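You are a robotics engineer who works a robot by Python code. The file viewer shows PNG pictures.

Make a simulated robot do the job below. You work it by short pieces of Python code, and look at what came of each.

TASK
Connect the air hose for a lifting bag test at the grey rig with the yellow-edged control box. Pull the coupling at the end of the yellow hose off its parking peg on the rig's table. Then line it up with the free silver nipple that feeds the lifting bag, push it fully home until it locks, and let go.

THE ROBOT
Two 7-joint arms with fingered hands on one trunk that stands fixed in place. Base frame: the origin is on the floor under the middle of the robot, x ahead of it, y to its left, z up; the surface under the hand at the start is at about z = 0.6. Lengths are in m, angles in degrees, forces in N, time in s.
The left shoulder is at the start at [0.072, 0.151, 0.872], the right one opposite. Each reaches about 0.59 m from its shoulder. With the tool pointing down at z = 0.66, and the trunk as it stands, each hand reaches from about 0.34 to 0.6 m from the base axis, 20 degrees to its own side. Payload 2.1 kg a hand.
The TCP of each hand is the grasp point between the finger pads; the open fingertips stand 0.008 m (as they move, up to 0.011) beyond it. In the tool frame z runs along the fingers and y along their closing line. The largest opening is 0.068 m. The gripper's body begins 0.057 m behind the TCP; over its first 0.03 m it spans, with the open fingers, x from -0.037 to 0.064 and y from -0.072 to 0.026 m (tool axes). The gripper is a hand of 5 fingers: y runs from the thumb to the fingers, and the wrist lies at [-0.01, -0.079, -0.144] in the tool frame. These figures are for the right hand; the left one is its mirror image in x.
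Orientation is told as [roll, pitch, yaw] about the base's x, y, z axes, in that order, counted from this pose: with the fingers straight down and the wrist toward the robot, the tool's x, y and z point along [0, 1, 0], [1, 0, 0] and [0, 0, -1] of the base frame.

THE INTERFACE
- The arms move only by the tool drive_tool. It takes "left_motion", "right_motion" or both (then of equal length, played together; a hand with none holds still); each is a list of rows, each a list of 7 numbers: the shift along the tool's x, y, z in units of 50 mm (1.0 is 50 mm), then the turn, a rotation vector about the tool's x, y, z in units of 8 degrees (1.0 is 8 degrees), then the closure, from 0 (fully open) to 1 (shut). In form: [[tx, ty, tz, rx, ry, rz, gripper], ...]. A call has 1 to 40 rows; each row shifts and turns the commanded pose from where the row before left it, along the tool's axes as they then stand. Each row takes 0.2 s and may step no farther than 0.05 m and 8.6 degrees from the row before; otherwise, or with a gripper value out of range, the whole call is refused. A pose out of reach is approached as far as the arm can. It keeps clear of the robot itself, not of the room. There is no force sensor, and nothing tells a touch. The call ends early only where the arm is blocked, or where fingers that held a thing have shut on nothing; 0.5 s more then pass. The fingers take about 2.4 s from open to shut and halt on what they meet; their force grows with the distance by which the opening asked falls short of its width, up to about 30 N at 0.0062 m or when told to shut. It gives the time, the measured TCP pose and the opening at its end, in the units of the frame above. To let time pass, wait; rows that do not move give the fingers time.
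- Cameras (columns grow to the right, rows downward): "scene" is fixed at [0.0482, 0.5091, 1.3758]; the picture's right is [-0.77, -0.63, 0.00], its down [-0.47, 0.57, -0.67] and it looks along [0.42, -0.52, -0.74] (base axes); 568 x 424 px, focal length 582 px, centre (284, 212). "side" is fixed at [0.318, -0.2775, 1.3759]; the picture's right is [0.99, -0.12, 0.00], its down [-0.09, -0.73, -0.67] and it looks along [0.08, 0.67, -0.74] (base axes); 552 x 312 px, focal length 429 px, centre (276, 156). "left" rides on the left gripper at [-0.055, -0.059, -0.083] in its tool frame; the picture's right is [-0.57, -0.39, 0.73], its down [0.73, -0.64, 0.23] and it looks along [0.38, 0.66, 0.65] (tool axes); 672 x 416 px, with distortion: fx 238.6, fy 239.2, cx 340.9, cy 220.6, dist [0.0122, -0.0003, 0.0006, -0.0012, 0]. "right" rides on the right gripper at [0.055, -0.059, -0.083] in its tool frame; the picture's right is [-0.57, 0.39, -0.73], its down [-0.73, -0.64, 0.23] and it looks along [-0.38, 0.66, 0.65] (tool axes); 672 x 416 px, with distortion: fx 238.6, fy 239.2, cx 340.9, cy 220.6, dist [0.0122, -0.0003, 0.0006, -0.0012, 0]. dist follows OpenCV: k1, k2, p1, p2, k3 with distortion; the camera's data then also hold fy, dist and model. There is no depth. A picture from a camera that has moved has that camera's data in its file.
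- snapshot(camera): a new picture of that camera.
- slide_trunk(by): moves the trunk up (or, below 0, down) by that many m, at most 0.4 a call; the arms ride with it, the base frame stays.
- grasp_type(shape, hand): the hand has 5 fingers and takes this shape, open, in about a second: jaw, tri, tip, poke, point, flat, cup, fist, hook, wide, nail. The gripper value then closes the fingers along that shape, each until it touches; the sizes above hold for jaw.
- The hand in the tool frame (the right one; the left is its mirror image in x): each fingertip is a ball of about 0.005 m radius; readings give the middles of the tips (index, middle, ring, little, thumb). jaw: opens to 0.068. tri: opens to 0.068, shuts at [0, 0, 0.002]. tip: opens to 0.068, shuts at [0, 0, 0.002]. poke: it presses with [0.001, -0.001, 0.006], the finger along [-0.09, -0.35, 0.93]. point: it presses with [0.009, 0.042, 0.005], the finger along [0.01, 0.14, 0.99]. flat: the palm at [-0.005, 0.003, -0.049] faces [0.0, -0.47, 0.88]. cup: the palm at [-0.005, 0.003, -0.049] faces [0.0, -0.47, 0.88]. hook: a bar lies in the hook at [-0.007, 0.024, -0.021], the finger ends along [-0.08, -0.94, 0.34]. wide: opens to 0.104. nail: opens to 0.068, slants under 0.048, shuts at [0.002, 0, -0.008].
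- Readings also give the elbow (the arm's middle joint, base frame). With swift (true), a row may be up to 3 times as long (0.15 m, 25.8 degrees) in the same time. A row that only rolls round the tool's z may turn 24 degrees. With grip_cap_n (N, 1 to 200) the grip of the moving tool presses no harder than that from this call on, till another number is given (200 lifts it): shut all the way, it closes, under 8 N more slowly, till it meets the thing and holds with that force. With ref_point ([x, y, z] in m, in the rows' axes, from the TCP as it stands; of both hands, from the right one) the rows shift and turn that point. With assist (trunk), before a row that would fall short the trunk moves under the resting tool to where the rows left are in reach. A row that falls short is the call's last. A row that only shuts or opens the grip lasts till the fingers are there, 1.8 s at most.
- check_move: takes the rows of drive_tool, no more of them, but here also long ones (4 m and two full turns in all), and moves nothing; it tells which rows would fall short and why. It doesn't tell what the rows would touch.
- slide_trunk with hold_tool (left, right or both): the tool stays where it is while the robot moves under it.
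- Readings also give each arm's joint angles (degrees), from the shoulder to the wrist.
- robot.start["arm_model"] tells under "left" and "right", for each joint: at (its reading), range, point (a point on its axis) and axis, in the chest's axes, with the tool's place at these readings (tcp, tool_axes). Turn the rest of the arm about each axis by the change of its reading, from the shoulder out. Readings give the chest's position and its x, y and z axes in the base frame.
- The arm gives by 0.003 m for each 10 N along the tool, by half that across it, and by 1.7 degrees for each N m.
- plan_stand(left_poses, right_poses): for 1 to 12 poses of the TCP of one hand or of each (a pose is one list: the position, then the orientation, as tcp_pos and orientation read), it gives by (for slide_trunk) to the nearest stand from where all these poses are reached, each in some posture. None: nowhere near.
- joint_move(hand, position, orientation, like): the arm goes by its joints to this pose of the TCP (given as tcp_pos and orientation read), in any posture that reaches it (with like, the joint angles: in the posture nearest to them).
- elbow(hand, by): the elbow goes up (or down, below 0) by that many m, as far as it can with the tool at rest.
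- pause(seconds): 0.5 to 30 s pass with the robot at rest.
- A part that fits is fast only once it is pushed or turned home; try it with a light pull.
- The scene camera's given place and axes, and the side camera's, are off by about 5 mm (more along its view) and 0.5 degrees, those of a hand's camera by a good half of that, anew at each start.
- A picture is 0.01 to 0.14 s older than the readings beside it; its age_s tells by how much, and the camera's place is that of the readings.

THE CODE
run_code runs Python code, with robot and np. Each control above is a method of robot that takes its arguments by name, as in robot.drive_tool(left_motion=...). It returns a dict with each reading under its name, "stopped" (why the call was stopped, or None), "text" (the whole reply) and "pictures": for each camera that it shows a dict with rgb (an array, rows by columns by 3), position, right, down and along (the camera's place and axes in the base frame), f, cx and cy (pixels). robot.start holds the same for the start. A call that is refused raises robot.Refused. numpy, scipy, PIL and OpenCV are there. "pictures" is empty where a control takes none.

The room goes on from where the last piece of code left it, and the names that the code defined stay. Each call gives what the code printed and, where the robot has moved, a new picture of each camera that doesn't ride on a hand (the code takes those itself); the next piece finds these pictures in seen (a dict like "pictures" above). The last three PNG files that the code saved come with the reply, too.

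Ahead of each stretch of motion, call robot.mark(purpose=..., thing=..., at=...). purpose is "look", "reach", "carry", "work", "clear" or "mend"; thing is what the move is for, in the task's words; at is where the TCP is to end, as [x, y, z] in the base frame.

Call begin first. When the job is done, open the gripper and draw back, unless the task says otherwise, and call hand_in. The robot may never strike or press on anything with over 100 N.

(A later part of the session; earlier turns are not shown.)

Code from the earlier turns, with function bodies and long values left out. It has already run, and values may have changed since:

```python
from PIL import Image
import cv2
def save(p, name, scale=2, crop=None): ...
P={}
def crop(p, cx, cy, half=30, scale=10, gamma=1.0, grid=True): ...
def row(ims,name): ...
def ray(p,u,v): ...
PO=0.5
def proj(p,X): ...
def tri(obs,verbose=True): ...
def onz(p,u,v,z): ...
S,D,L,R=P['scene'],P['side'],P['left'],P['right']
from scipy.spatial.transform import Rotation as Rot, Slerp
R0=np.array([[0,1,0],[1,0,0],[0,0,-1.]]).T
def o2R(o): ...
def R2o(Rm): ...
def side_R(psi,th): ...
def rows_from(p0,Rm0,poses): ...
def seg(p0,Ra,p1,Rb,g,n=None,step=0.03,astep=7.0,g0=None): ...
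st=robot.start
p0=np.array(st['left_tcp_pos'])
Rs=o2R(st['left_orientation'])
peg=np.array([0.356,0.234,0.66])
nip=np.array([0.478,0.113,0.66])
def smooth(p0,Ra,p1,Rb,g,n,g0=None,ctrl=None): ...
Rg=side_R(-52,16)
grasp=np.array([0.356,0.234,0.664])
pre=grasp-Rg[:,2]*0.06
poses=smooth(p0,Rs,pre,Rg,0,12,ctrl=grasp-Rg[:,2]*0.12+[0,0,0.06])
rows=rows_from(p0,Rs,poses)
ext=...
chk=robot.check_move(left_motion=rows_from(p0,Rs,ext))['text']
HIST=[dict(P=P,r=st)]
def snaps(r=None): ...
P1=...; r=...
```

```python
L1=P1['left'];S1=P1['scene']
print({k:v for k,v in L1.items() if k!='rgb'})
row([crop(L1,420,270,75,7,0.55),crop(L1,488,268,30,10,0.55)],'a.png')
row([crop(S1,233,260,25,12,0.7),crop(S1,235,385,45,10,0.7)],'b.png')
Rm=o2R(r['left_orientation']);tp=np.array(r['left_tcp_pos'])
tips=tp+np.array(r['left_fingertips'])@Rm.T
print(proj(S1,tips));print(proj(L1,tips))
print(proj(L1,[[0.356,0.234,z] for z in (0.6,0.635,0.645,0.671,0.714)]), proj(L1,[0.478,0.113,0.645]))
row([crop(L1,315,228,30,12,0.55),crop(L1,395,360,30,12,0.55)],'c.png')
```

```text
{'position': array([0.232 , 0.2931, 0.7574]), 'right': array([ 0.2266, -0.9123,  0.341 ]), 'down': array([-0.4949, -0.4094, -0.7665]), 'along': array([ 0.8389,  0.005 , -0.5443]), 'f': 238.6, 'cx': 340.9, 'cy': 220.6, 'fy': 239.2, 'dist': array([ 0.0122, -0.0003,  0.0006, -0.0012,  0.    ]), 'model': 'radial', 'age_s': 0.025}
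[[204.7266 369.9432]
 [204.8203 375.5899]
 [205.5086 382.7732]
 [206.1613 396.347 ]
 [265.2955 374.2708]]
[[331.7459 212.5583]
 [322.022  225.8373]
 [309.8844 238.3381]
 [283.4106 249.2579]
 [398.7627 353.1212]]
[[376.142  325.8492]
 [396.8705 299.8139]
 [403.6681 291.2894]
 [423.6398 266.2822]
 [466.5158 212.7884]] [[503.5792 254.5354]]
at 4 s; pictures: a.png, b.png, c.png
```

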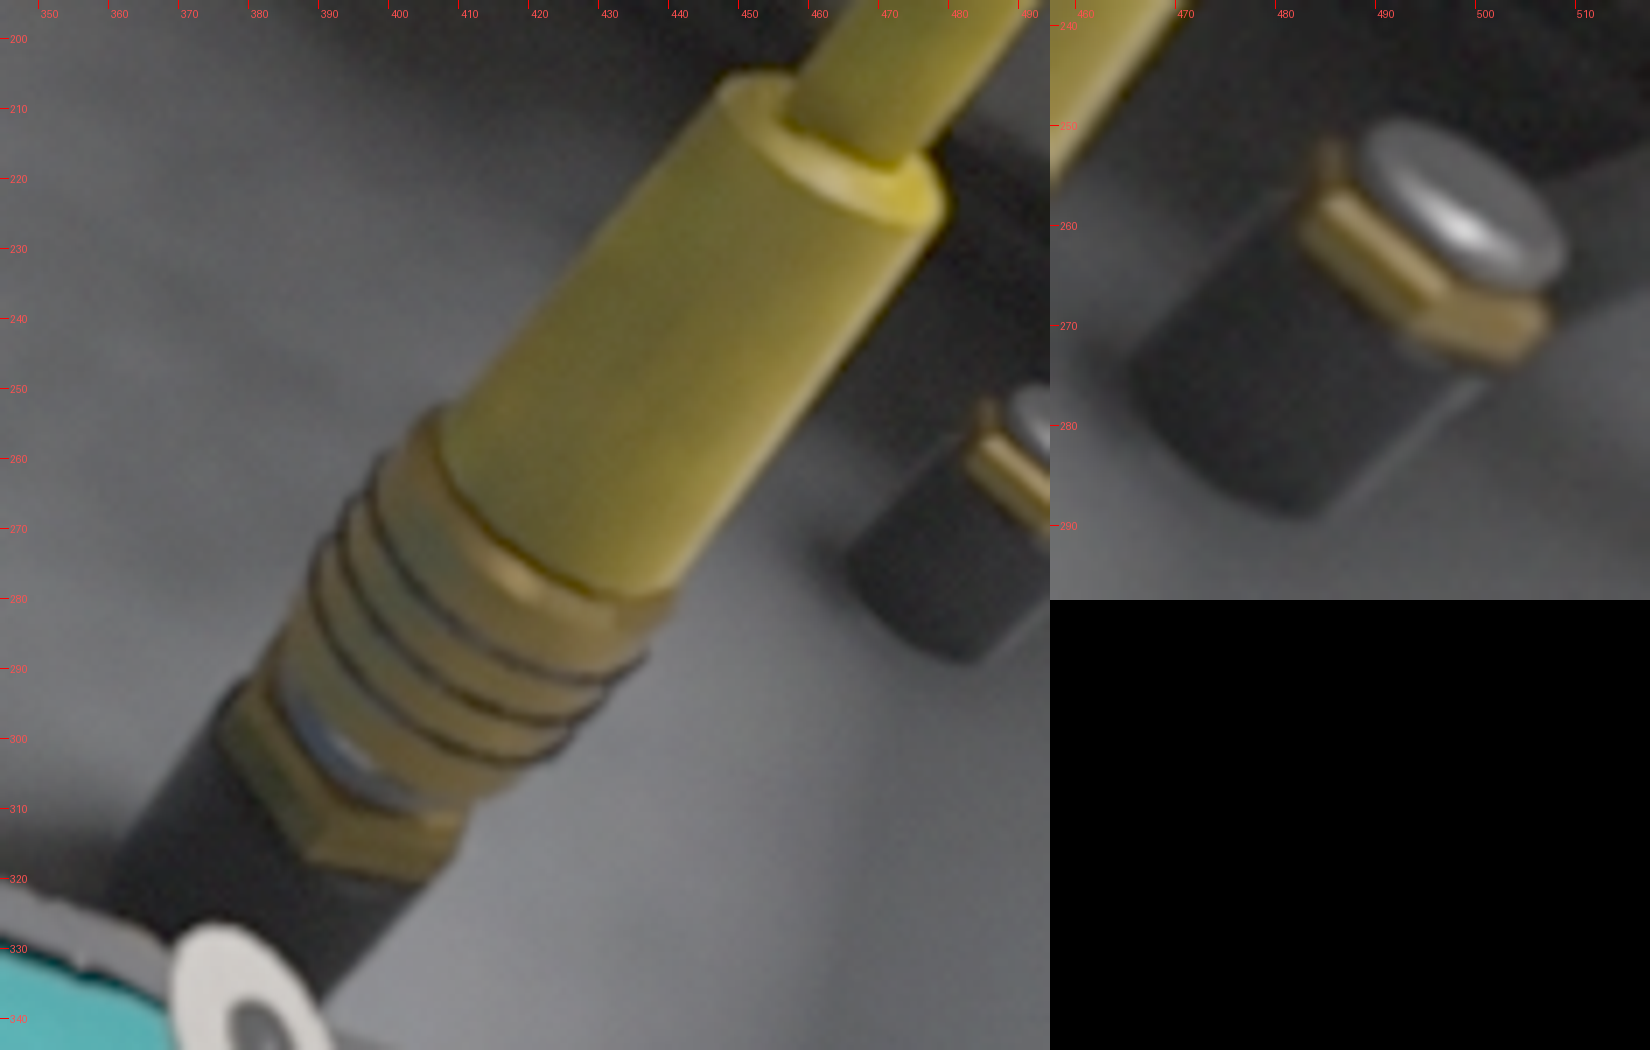

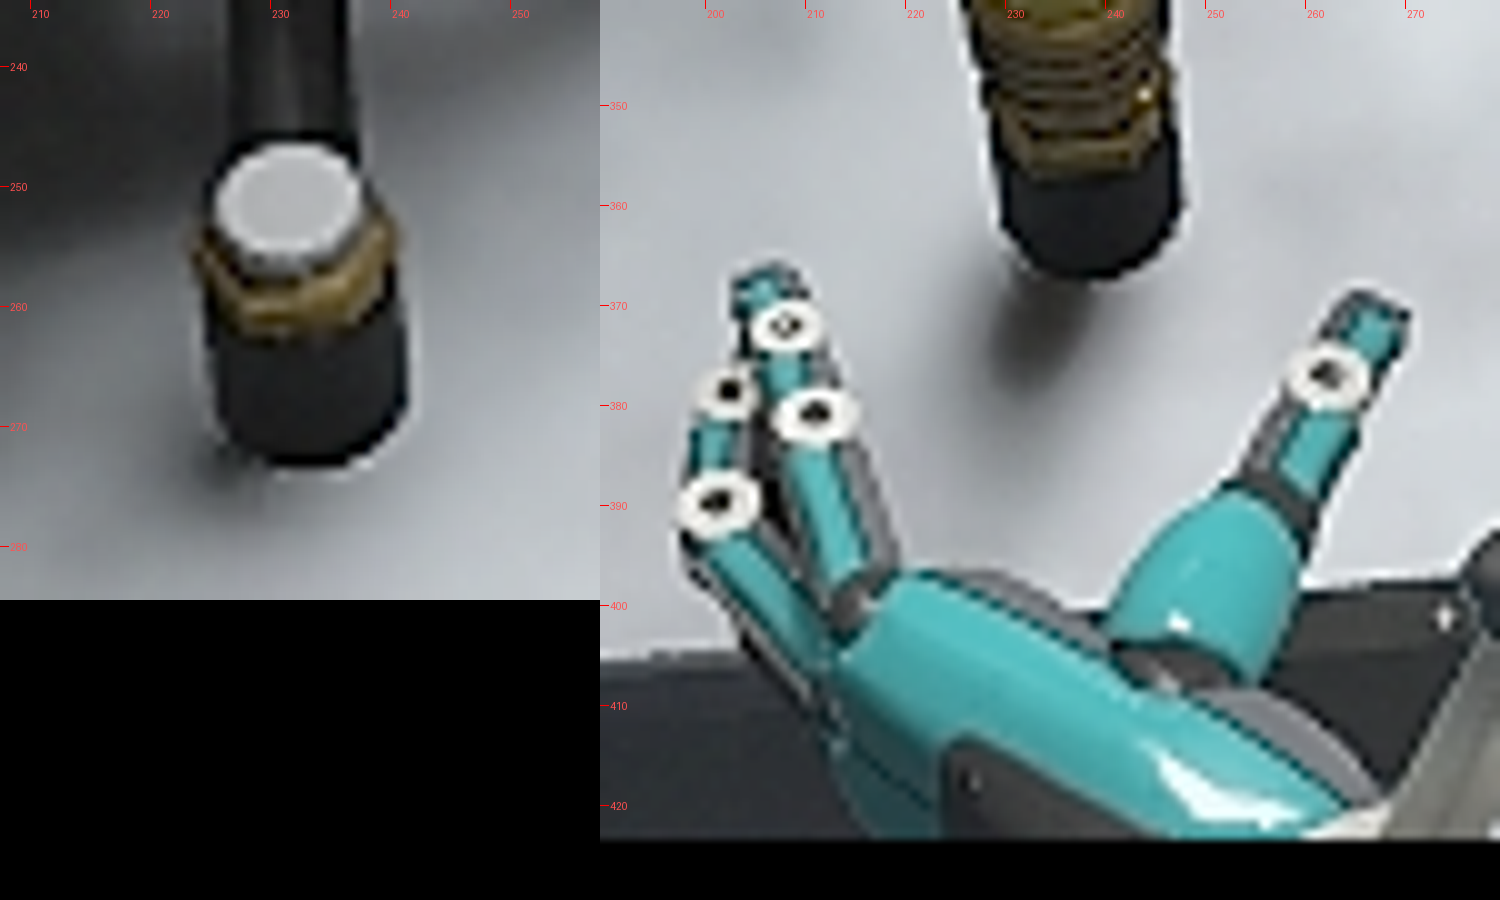

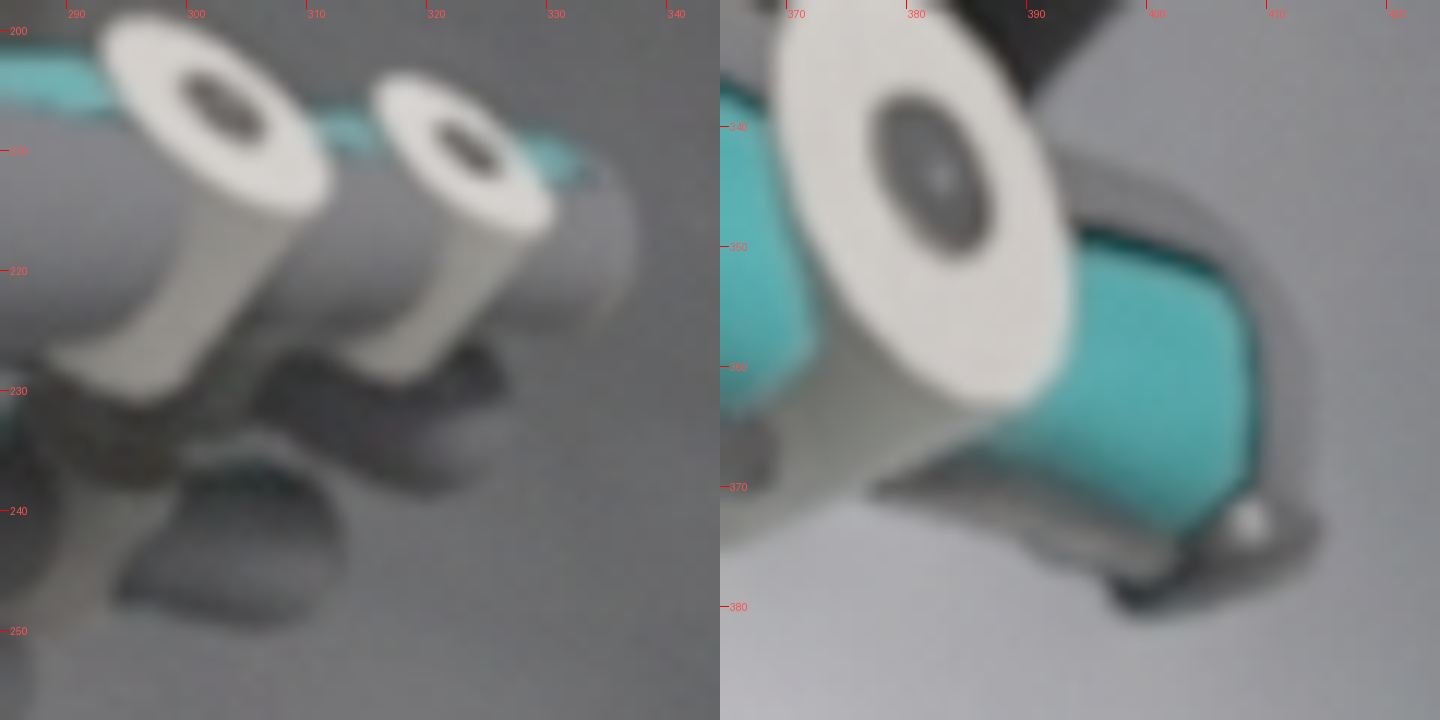

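```python
D1=P1['side'];R1=P1['right']
def grid(ims,name,nc=4):
    w,h=ims[0].size;nr=(len(ims)+nc-1)//nc
    o=Image.new('RGB',(w*nc,h*nr))
    for i,im in enumerate(ims): o.paste(im,((i%nc)*w,(i//nc)*h))
    o.save(name)
grid([crop(L,632,272,20,10,0.7),crop(S1,316,394,20,10,0.7),crop(L1,198,99,20,10,0.45),crop(D1,358,96,20,10,0.45),
      crop(L1,300,135,20,10,0.4),crop(D1,387,143,20,10,0.4),crop(L,338,196,20,10,0.4),crop(R1,137,20,20,10,0.4)],'a.png')
grid([crop(S1,248,138,35,7,0.55),crop(D1,388,275,35,7,0.55),crop(R1,305,245,35,7,0.55),crop(L1,640,145,35,7,0.55),crop(D1,367,20,35,7,0.7),crop(L,183,120,49,5,0.7)],'b.png',3)
```

```text
at 4 s; pictures: a.png, b.png
```

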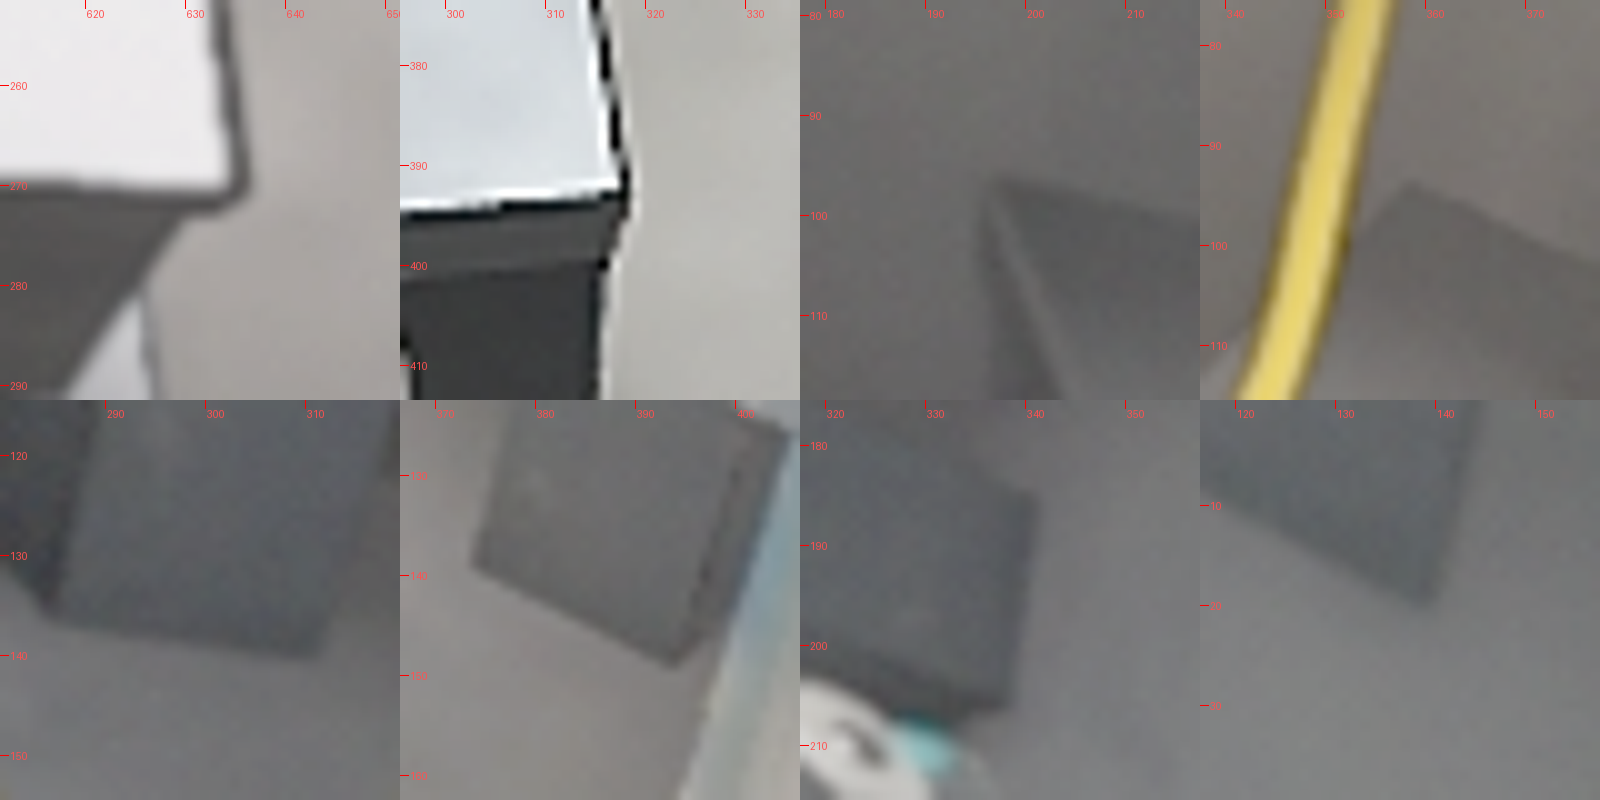

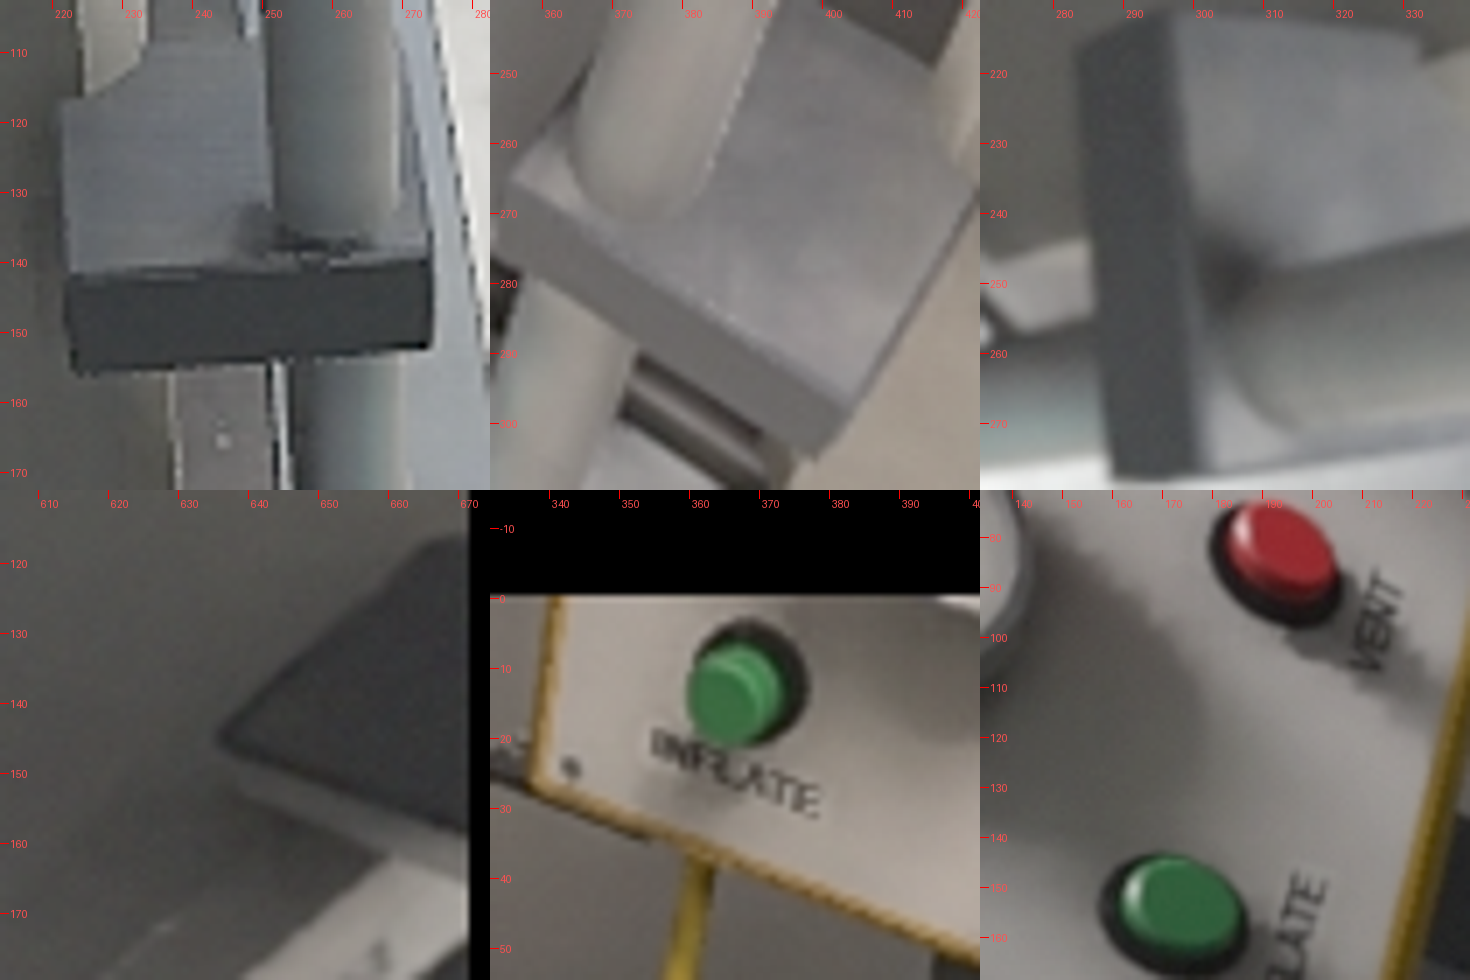

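```python
from scipy.optimize import least_squares
VIEWS={'S':('scene',S1),'D':('side',D1),'L0':('left',L),'L1':('left',L1),'R':('right',R1)}
OBS=[('boot_top','S',233.3,318.7,.6),('boot_top','D',261.5,192,.6),('boot_top','L0',482,195.3,.6),('boot_top','L1',463.3,215.7,.8),
('boot_bot','S',235.8,336,1),('boot_bot','D',262,204.5,1),('boot_bot','L0',494.5,206,1.2),('boot_bot','L1',424.3,266,1.2),
('peg_base','S',238.4,360.3,.8),('peg_base','D',262.5,224.3,.8),('peg_base','L0',509,218.5,1),
('nip_top','D',331,257.8,.5),('nip_top','L0',498,98.5,.5),('nip_top','R',182.5,235.3,.5),('nip_top','S',231.6,251,.5),('nip_top','L1',499.7,256.8,.6),
('nip_base','D',329.3,269,1),('nip_base','L0',505.5,114,1.2),('nip_base','R',172.5,241,1),('nip_base','S',233,267.5,.8),('nip_base','L1',476,280,1.2),
('tc_near','L0',635.3,271,1),('tc_near','S',318,392.8,.7),
('tc_far','L1',196.5,96.3,.7),('tc_far','D',358.5,93.6,.7),
('post_l','L1',284.8,136.7,.7),('post_l','D',373.3,139.2,.7),('post_l','L0',338.5,206,.8),
('post_r','L1',311.3,140.3,.7),('post_r','D',394,149.6,.7),('post_r','L0',341.5,185.3,.8),('post_r','R',139.7,20.7,.8),
('col_a','S',274,138.8,.8),('col_a','D',355.2,265.3,.8),('col_a','R',301,277,.8),
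('col_b','S',222,141.5,.8),('col_b','R',297,211.5,.8),
('col_c','S',223,156,.8),('col_c','R',283,216,.8),('col_c','L1',635.5,145.3,1.2),
('green','D',364.8,14.8,.8),('green','L0',174.5,153.8,1.2),
('idip','L1',323.3,209.8,.5),('idip','S',208,372,.5),('ipip','L1',303,206.5,.5),('ipip','S',211,380.7,.5),('tip','L1',382.2,344.3,.5),('tip','S',262.3,376.8,.5),
('f0','L1',328,217,2),('f0','S',206,369.3,1),('f1','L1',318,230,2),('f2','L1',305,242.5,2),('f4','L1',398,361,3),('f4','S',266.3,372.3,1)]
KNOWN={f'f{i}':(tips[i],0.0012) for i in (0,1,2,4)}
PLANE=['peg_base','nip_base','tc_near','tc_far','post_l','post_r']
VERT=[('boot_top','peg_base'),('boot_bot','peg_base'),('nip_top','nip_base')]
def corr(p,e):
    A=np.stack([p['right'],p['down'],p['along']],1)
    u,_,vt=np.linalg.svd(A);A=u@vt
    B=A@Rot.from_rotvec(e[3:6]).as_matrix()
    q=dict(p);q['position']=p['position']+A@e[:3];q['right'],q['down'],q['along']=B.T
    return q
def BA(show=True):
    names=sorted({o[0] for o in OBS});cams=['scene','side','left','right'];lv=[k for k,v in VIEWS.items() if v[0]=='left']
    X0=[KNOWN[n][0] if n in KNOWN else tri([(VIEWS[o[1]][1],o[2],o[3]) for o in OBS if o[0]==n],False) for n in names]
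    def unpack(x):
        E={c:x[6*i:6*i+6] for i,c in enumerate(cams)};k=24
        N={v:x[k+6*i:k+6*i+6] for i,v in enumerate(lv)};k+=6*len(lv)
        return E,N,dict(zip(names,x[k:-1].reshape(-1,3))),x[-1]
    def f(x):
        E,N,X,zt=unpack(x);res=[]
        V={k:corr(p,E[c]+N.get(k,0)) for k,(c,p) in VIEWS.items()}
        for n,v,u,w,s in OBS: res+=list((proj(V[v],X[n])[0]-[u,w])/s)
        for c in cams:
            k=1 if c in('scene','side') else .6
            res+=list(E[c]/(k*np.array([.004,.004,.007,.007,.007,.007])))
        for v in lv: res+=list(N[v]/np.array([.0006]*3+[.002]*3))
        for n,(p,s) in KNOWN.items(): res+=list((X[n]-p)/s)
        for n in PLANE: res.append((X[n][2]-zt)/.001)
        for a,b in VERT: res+=list((X[a]-X[b])[:2]/.0005)
        res.append((zt-.6)/.004)
        return np.array(res)
    x0=np.concatenate([np.zeros(24+6*len(lv)),np.ravel(X0),[.6]])
    s=least_squares(f,x0,x_scale=1e-3,loss='soft_l1',f_scale=2)
    E,N,X,zt=unpack(s.x);sd=unpack(np.sqrt(np.diag(np.linalg.inv(s.jac.T@s.jac))))
    if show:
        print('cost',s.cost,'table',zt)
        for c in cams: print(c,E[c][:3]*1e3,np.degrees(E[c][3:]),sd[0][c][:3]*1e3)
        for v in lv: print(v,N[v][:3]*1e3,np.degrees(N[v][3:]))
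        for n in names: print(n,X[n],(sd[2][n]*1e3).round(1))
        rr=f(s.x)
        for i,o in enumerate(OBS):
            if abs(rr[2*i:2*i+2]).max()>1.5: print('res',o,rr[2*i:2*i+2]*o[4])
    return E,N,X
E,N,X=BA()
```

```text
cost 12.557957987479309 table 0.6004476479025664
scene [ 0.8808 -0.0411 -8.5163] [ 0.0909 -0.0166  0.2172] [2.8803 2.9918 4.0785]
side [ 2.7259 -0.9226 -2.9622] [ 0.1284  0.2473 -0.0849] [3.0743 2.8976 4.602 ]
left [ 1.3162 -1.8272  0.9371] [0.113  0.2697 0.1399] [0.9362 0.9346 1.5663]
right [-4.2238 -0.7543  1.6056] [-0.0258 -0.0724  0.0561] [2.0257 1.4481 2.3855]
L0 [ 0.0546  0.0078 -0.0844] [-0.0187  0.051  -0.0045]
L1 [ 0.0248 -0.1151  0.1036] [0.0444 0.0035 0.0353]
boot_bot [0.3585 0.233  0.6725] [1.4 0.9 1.5]
boot_top [0.3588 0.2331 0.7134] [1.3 0.8 1.1]
col_a [0.4749 0.0068 0.8127] [1.8 1.7 2. ]
col_b [0.5326 0.0588 0.8109] [4.1 2.6 4.6]
col_c [0.5307 0.0612 0.7854] [2.1 1.6 1.5]
f0 [0.3494 0.3    0.6834] [1.  0.8 1. ]
f1 [0.3485 0.3026 0.6725] [1.1 0.9 1. ]
f2 [0.3448 0.3067 0.6628] [1.1 0.9 1. ]
f4 [0.2867 0.2532 0.6799] [1.  1.  1.1]
green [0.575  0.4207 0.9711] [3.4 2.8 1.9]
idip [0.3412 0.3034 0.6916] [1.5 0.7 1.3]
ipip [0.3274 0.3114 0.6973] [1.4 0.8 1.3]
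nip_base [0.4795 0.1131 0.6006] [1.7 1.2 1.7]
nip_top [0.4796 0.113  0.6434] [1.7 1.1 1.4]
peg_base [0.3587 0.2331 0.6002] [1.3 0.8 1.8]
post_l [0.6666 0.453  0.6006] [3.2 2.1 1.8]
post_r [0.7079 0.4129 0.6007] [3.1 1.9 1.8]
tc_far [0.674  0.6378 0.6   ] [3.7 3.7 1.9]
tc_near [0.2374 0.2016 0.6006] [1.4 1.2 1.9]
tip [0.2836 0.2636 0.6893] [1.9 1.3 2.7]
at 4 s; pictures: none, as the robot has not moved
```

```python
from PIL import ImageDraw
def circ(c,rad,ax=(0,0,1),n=72):
    ax=np.array(ax,float);ax/=np.linalg.norm(ax);a=np.cross(ax,[1,0,0]);a/=np.linalg.norm(a);b=np.cross(ax,a)
    t=np.linspace(0,2*np.pi,n)
    return np.array(c)+rad*(np.outer(np.cos(t),a)+np.outer(np.sin(t),b))
def over(p,cx,cy,half,scale,gamma,curves):
    im=crop(p,cx,cy,half,scale,gamma);d=ImageDraw.Draw(im);x0,y0=int(cx-half),int(cy-half)
    for C,col in curves:
        uv=(proj(p,C)-[x0,y0]+0.5)*scale
        for a in uv: d.ellipse([a[0]-1,a[1]-1,a[0]+1,a[1]+1],fill=col)
    return im
L1c=corr(L1,E['left']+N['L1'])
pg=X['boot_bot'][:2];npx=X['nip_top'][:2]
prof=[(0.7134,0.0095),(0.6725,0.012),(0.6705,0.0135),(0.6635,0.014),(0.658,0.014),(0.6525,0.014),(0.640,0.012),(0.633,0.014)]
prof2=[(0.6434,0.010),(0.638,0.014),(0.633,0.014),(0.6005,0.014)]
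cv=[(circ([*pg,z],rr),(255,0,0)) for z,rr in prof]+[(circ([*npx,z],rr),(0,255,0)) for z,rr in prof2]
row([over(L1c,420,270,75,7,0.55,cv),over(L1c,488,268,30,10,0.55,cv)],'a.png')
```

```text
at 4 s; pictures: a.png
```

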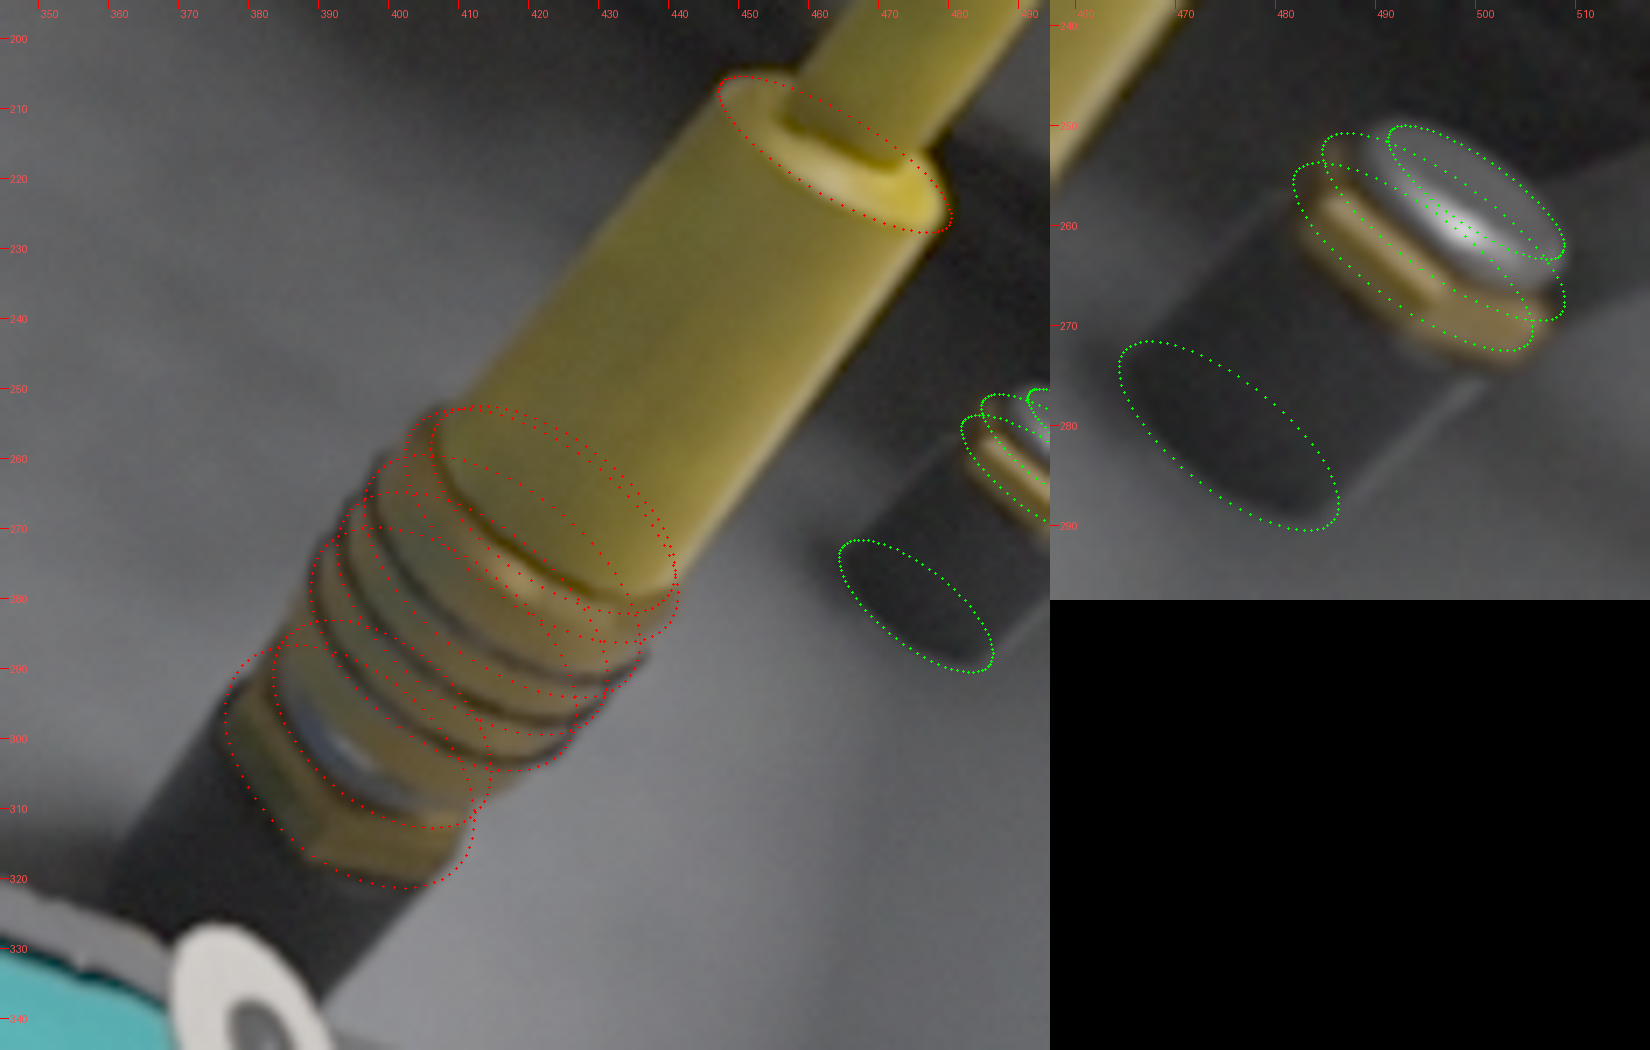

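```python
import re,ast
def cmd_pos(r,Rm,g=0):
    t=robot.check_move(left_motion=[[0,0,0,0,0,0,g]])['text']
    T=np.array(ast.literal_eval(re.search(r'\[\[.*\]\]',t).group(0)))
    return (T-np.array(r['left_fingertips'])@Rm.T).mean(0)
print(cmd_pos(r,Rg), r['left_tcp_pos'])
q=robot.snapshot(camera='left');print(q['text'])
```

```text
[0.3184 0.2778 0.6805] [0.3175, 0.2786, 0.68]
taken
at 4 s; pictures: scene, side
```

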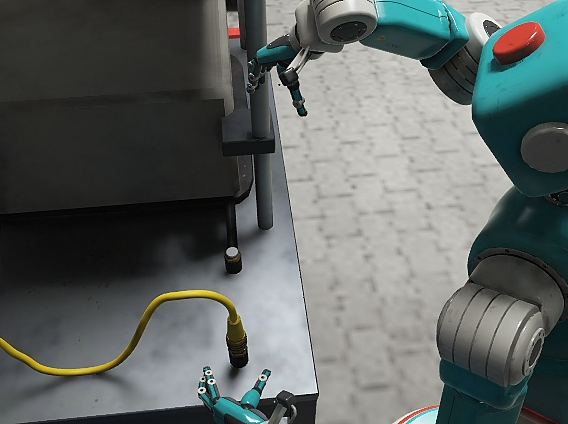

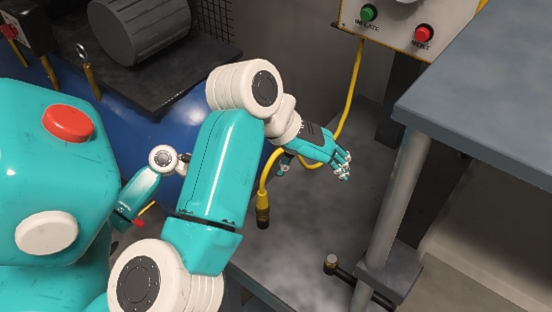

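```python
fw=np.array([np.cos(np.radians(-52)),np.sin(np.radians(-52)),0]);lat=Rg[:,1].copy();up=np.array([0,0,1.])
grasp=np.array([0.3587,0.2331,0.666])+0.001*fw
pm=np.array(r['left_tcp_pos'])
rows=rows_from(pm,Rg,smooth(pm,Rg,grasp,Rg,0.35,5,g0=0))
robot.mark(purpose='reach',thing='coupling of the yellow hose',at=[float(a) for a in grasp])
r=robot.drive_tool(left_motion=rows);print(r['text'])
P2=snaps(r);L2=P2['left'];S2=P2['scene']
L2c=corr(L2,E['left'])
prof=[(0.7134,0.0095),(0.673,0.0115),(0.665,0.0138),(0.659,0.0138),(0.6532,0.0138),(0.641,0.012)]
cv=[(circ([*pg,z],rr),(255,0,0)) for z,rr in prof]+[(circ([*npx,z],rr),(0,255,0)) for z,rr in prof2]
row([over(L2c,375,240,100,5,0.55,cv),over(corr(S2,E['scene']),237,340,40,8,0.7,[])],'a.png')
save(L2,'left.png',2)
```

```text
time_s: 5.0
left_tcp_pos: [0.3603, 0.2313, 0.6676]
left_orientation: [-73.9, 0.2, 38.1]
left_gripper_width: 0.0483
left_shape: jaw
left_fingertips: [[-0.0034, 0.0292, 0.0035], [0.0071, 0.0267, 0.003], [0.018, 0.0269, 0.0003], [0.0298, 0.0281, -0.0074], [-0.0001, -0.0272, 0.0019]]
left_joint angles: [-4.8, 11.8, 31.6, 117.6, 72.8, -45.9, 28.6]
left_elbow: [0.0255, 0.2102, 0.6645]
right_tcp_pos: [0.4116, 0.0741, 0.9558]
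right_orientation: [0.0, 0.1, 0.0]
right_gripper_width: 0.0678
right_shape: jaw
right_fingertips: [[0.0042, 0.0381, 0.0025], [-0.0067, 0.0387, 0.0036], [-0.0181, 0.0392, 0.0002], [-0.0279, 0.0369, -0.011], [-0.0001, -0.0394, 0.0012]]
right_joint angles: [138.0, -10.5, -73.5, 46.7, -103.6, 100.5, -124.5]
right_elbow: [0.2416, -0.0861, 1.0016]
left joints allow a turn about the tool's z of: [180.0, -150.0]
trunk travel left (down, up): [-0.115, 0.788]
chest position: [0.0562, 0.0013, 0.8755]
chest axes: [[0.9716, -0.0004, -0.2366], [0.0, 1.0, -0.0016], [0.2366, 0.0016, 0.9716]]
at 5 s; pictures: scene, side, a.png, left.png
```

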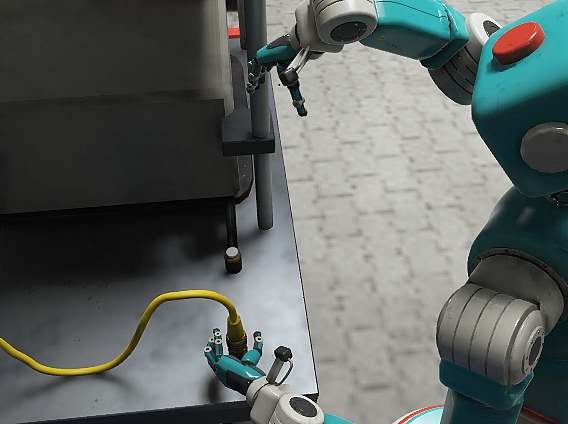

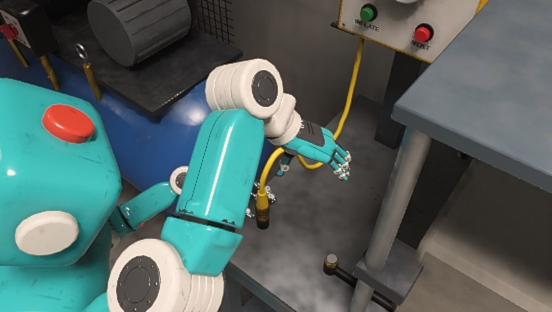

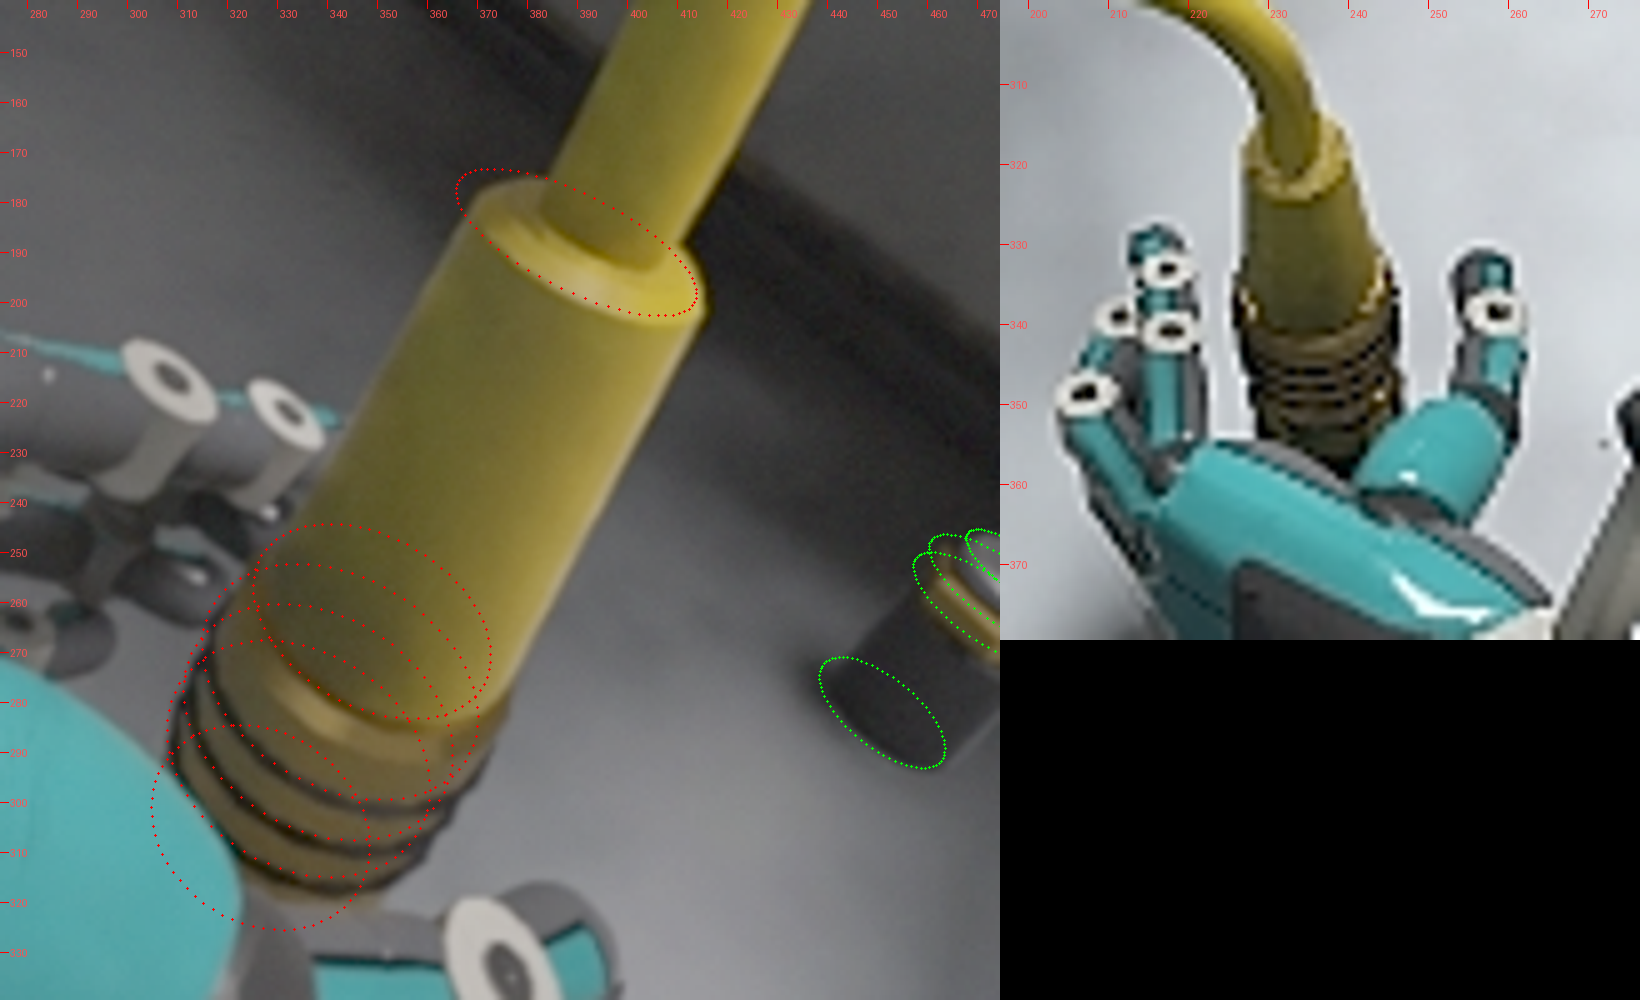

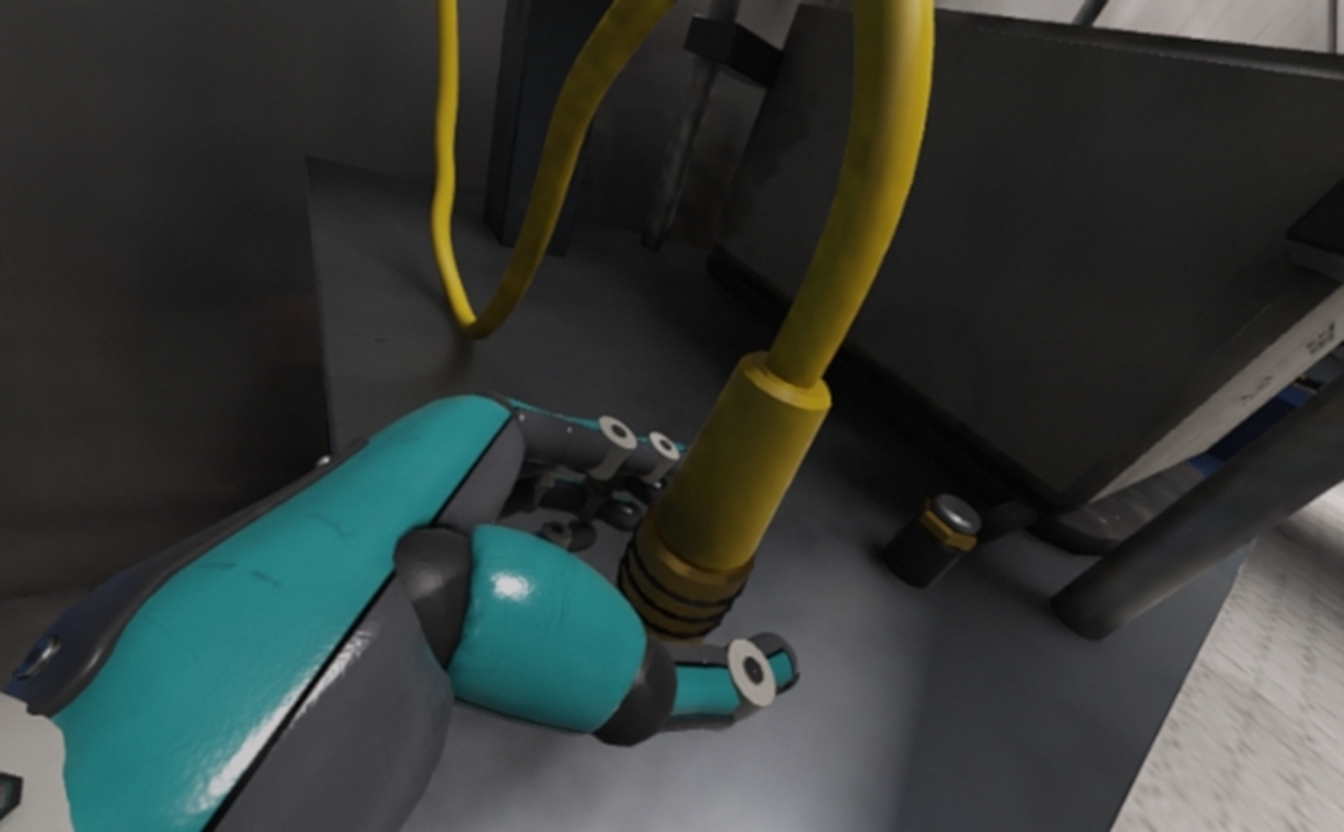

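```python
pm=np.array(r['left_tcp_pos'])
tgt=pm-0.0015*fw-0.002*up-0.0003*lat
robot.mark(purpose='reach',thing='coupling of the yellow hose',at=[float(a) for a in tgt])
r=robot.drive_tool(left_motion=rows_from(pm,Rg,[(tgt,Rg,0.45),(tgt,Rg,1.0)]));print(r['text'])
P3=snaps(r);L3=P3['left'];S3=P3['scene']
L3c=corr(L3,E['left'])
row([over(L3c,360,250,100,5,0.55,cv),over(corr(S3,E['scene']),237,340,40,8,0.7,[])],'a.png')
row([crop(P3['side'],262,205,30,12,0.7)],'b.png')
```

```text
time_s: 7.1
left_tcp_pos: [0.3599, 0.2323, 0.6639]
left_orientation: [-73.9, 0.0, 38.1]
left_gripper_width: 0.0171
left_shape: jaw
left_fingertips: [[-0.0049, 0.0164, 0.003], [0.0064, 0.0162, 0.0022], [0.0178, 0.0171, 0.0003], [0.0284, 0.0108, -0.0076], [-0.0005, -0.0137, 0.0016]]
left_joint angles: [-5.2, 11.6, 31.8, 117.3, 73.5, -45.7, 27.6]
left_elbow: [0.0257, 0.2087, 0.6631]
right_tcp_pos: [0.4119, 0.0743, 0.9558]
right_orientation: [0.0, 0.1, 0.0]
right_gripper_width: 0.0678
right_shape: jaw
right_fingertips: [[0.0042, 0.0381, 0.0025], [-0.0067, 0.0387, 0.0036], [-0.0181, 0.0392, 0.0002], [-0.0279, 0.0369, -0.011], [-0.0001, -0.0394, 0.0012]]
right_joint angles: [138.0, -10.5, -73.5, 46.8, -103.6, 100.6, -124.4]
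right_elbow: [0.2416, -0.0861, 1.0016]
left joints allow a turn about the tool's z of: [180.0, -150.0]
trunk travel left (down, up): [-0.115, 0.788]
chest position: [0.0568, 0.001, 0.8758]
chest axes: [[0.9714, -0.0005, -0.2373], [0.0001, 1.0, -0.0017], [0.2373, 0.0016, 0.9714]]
at 7 s; pictures: scene, side, a.png, b.png
```

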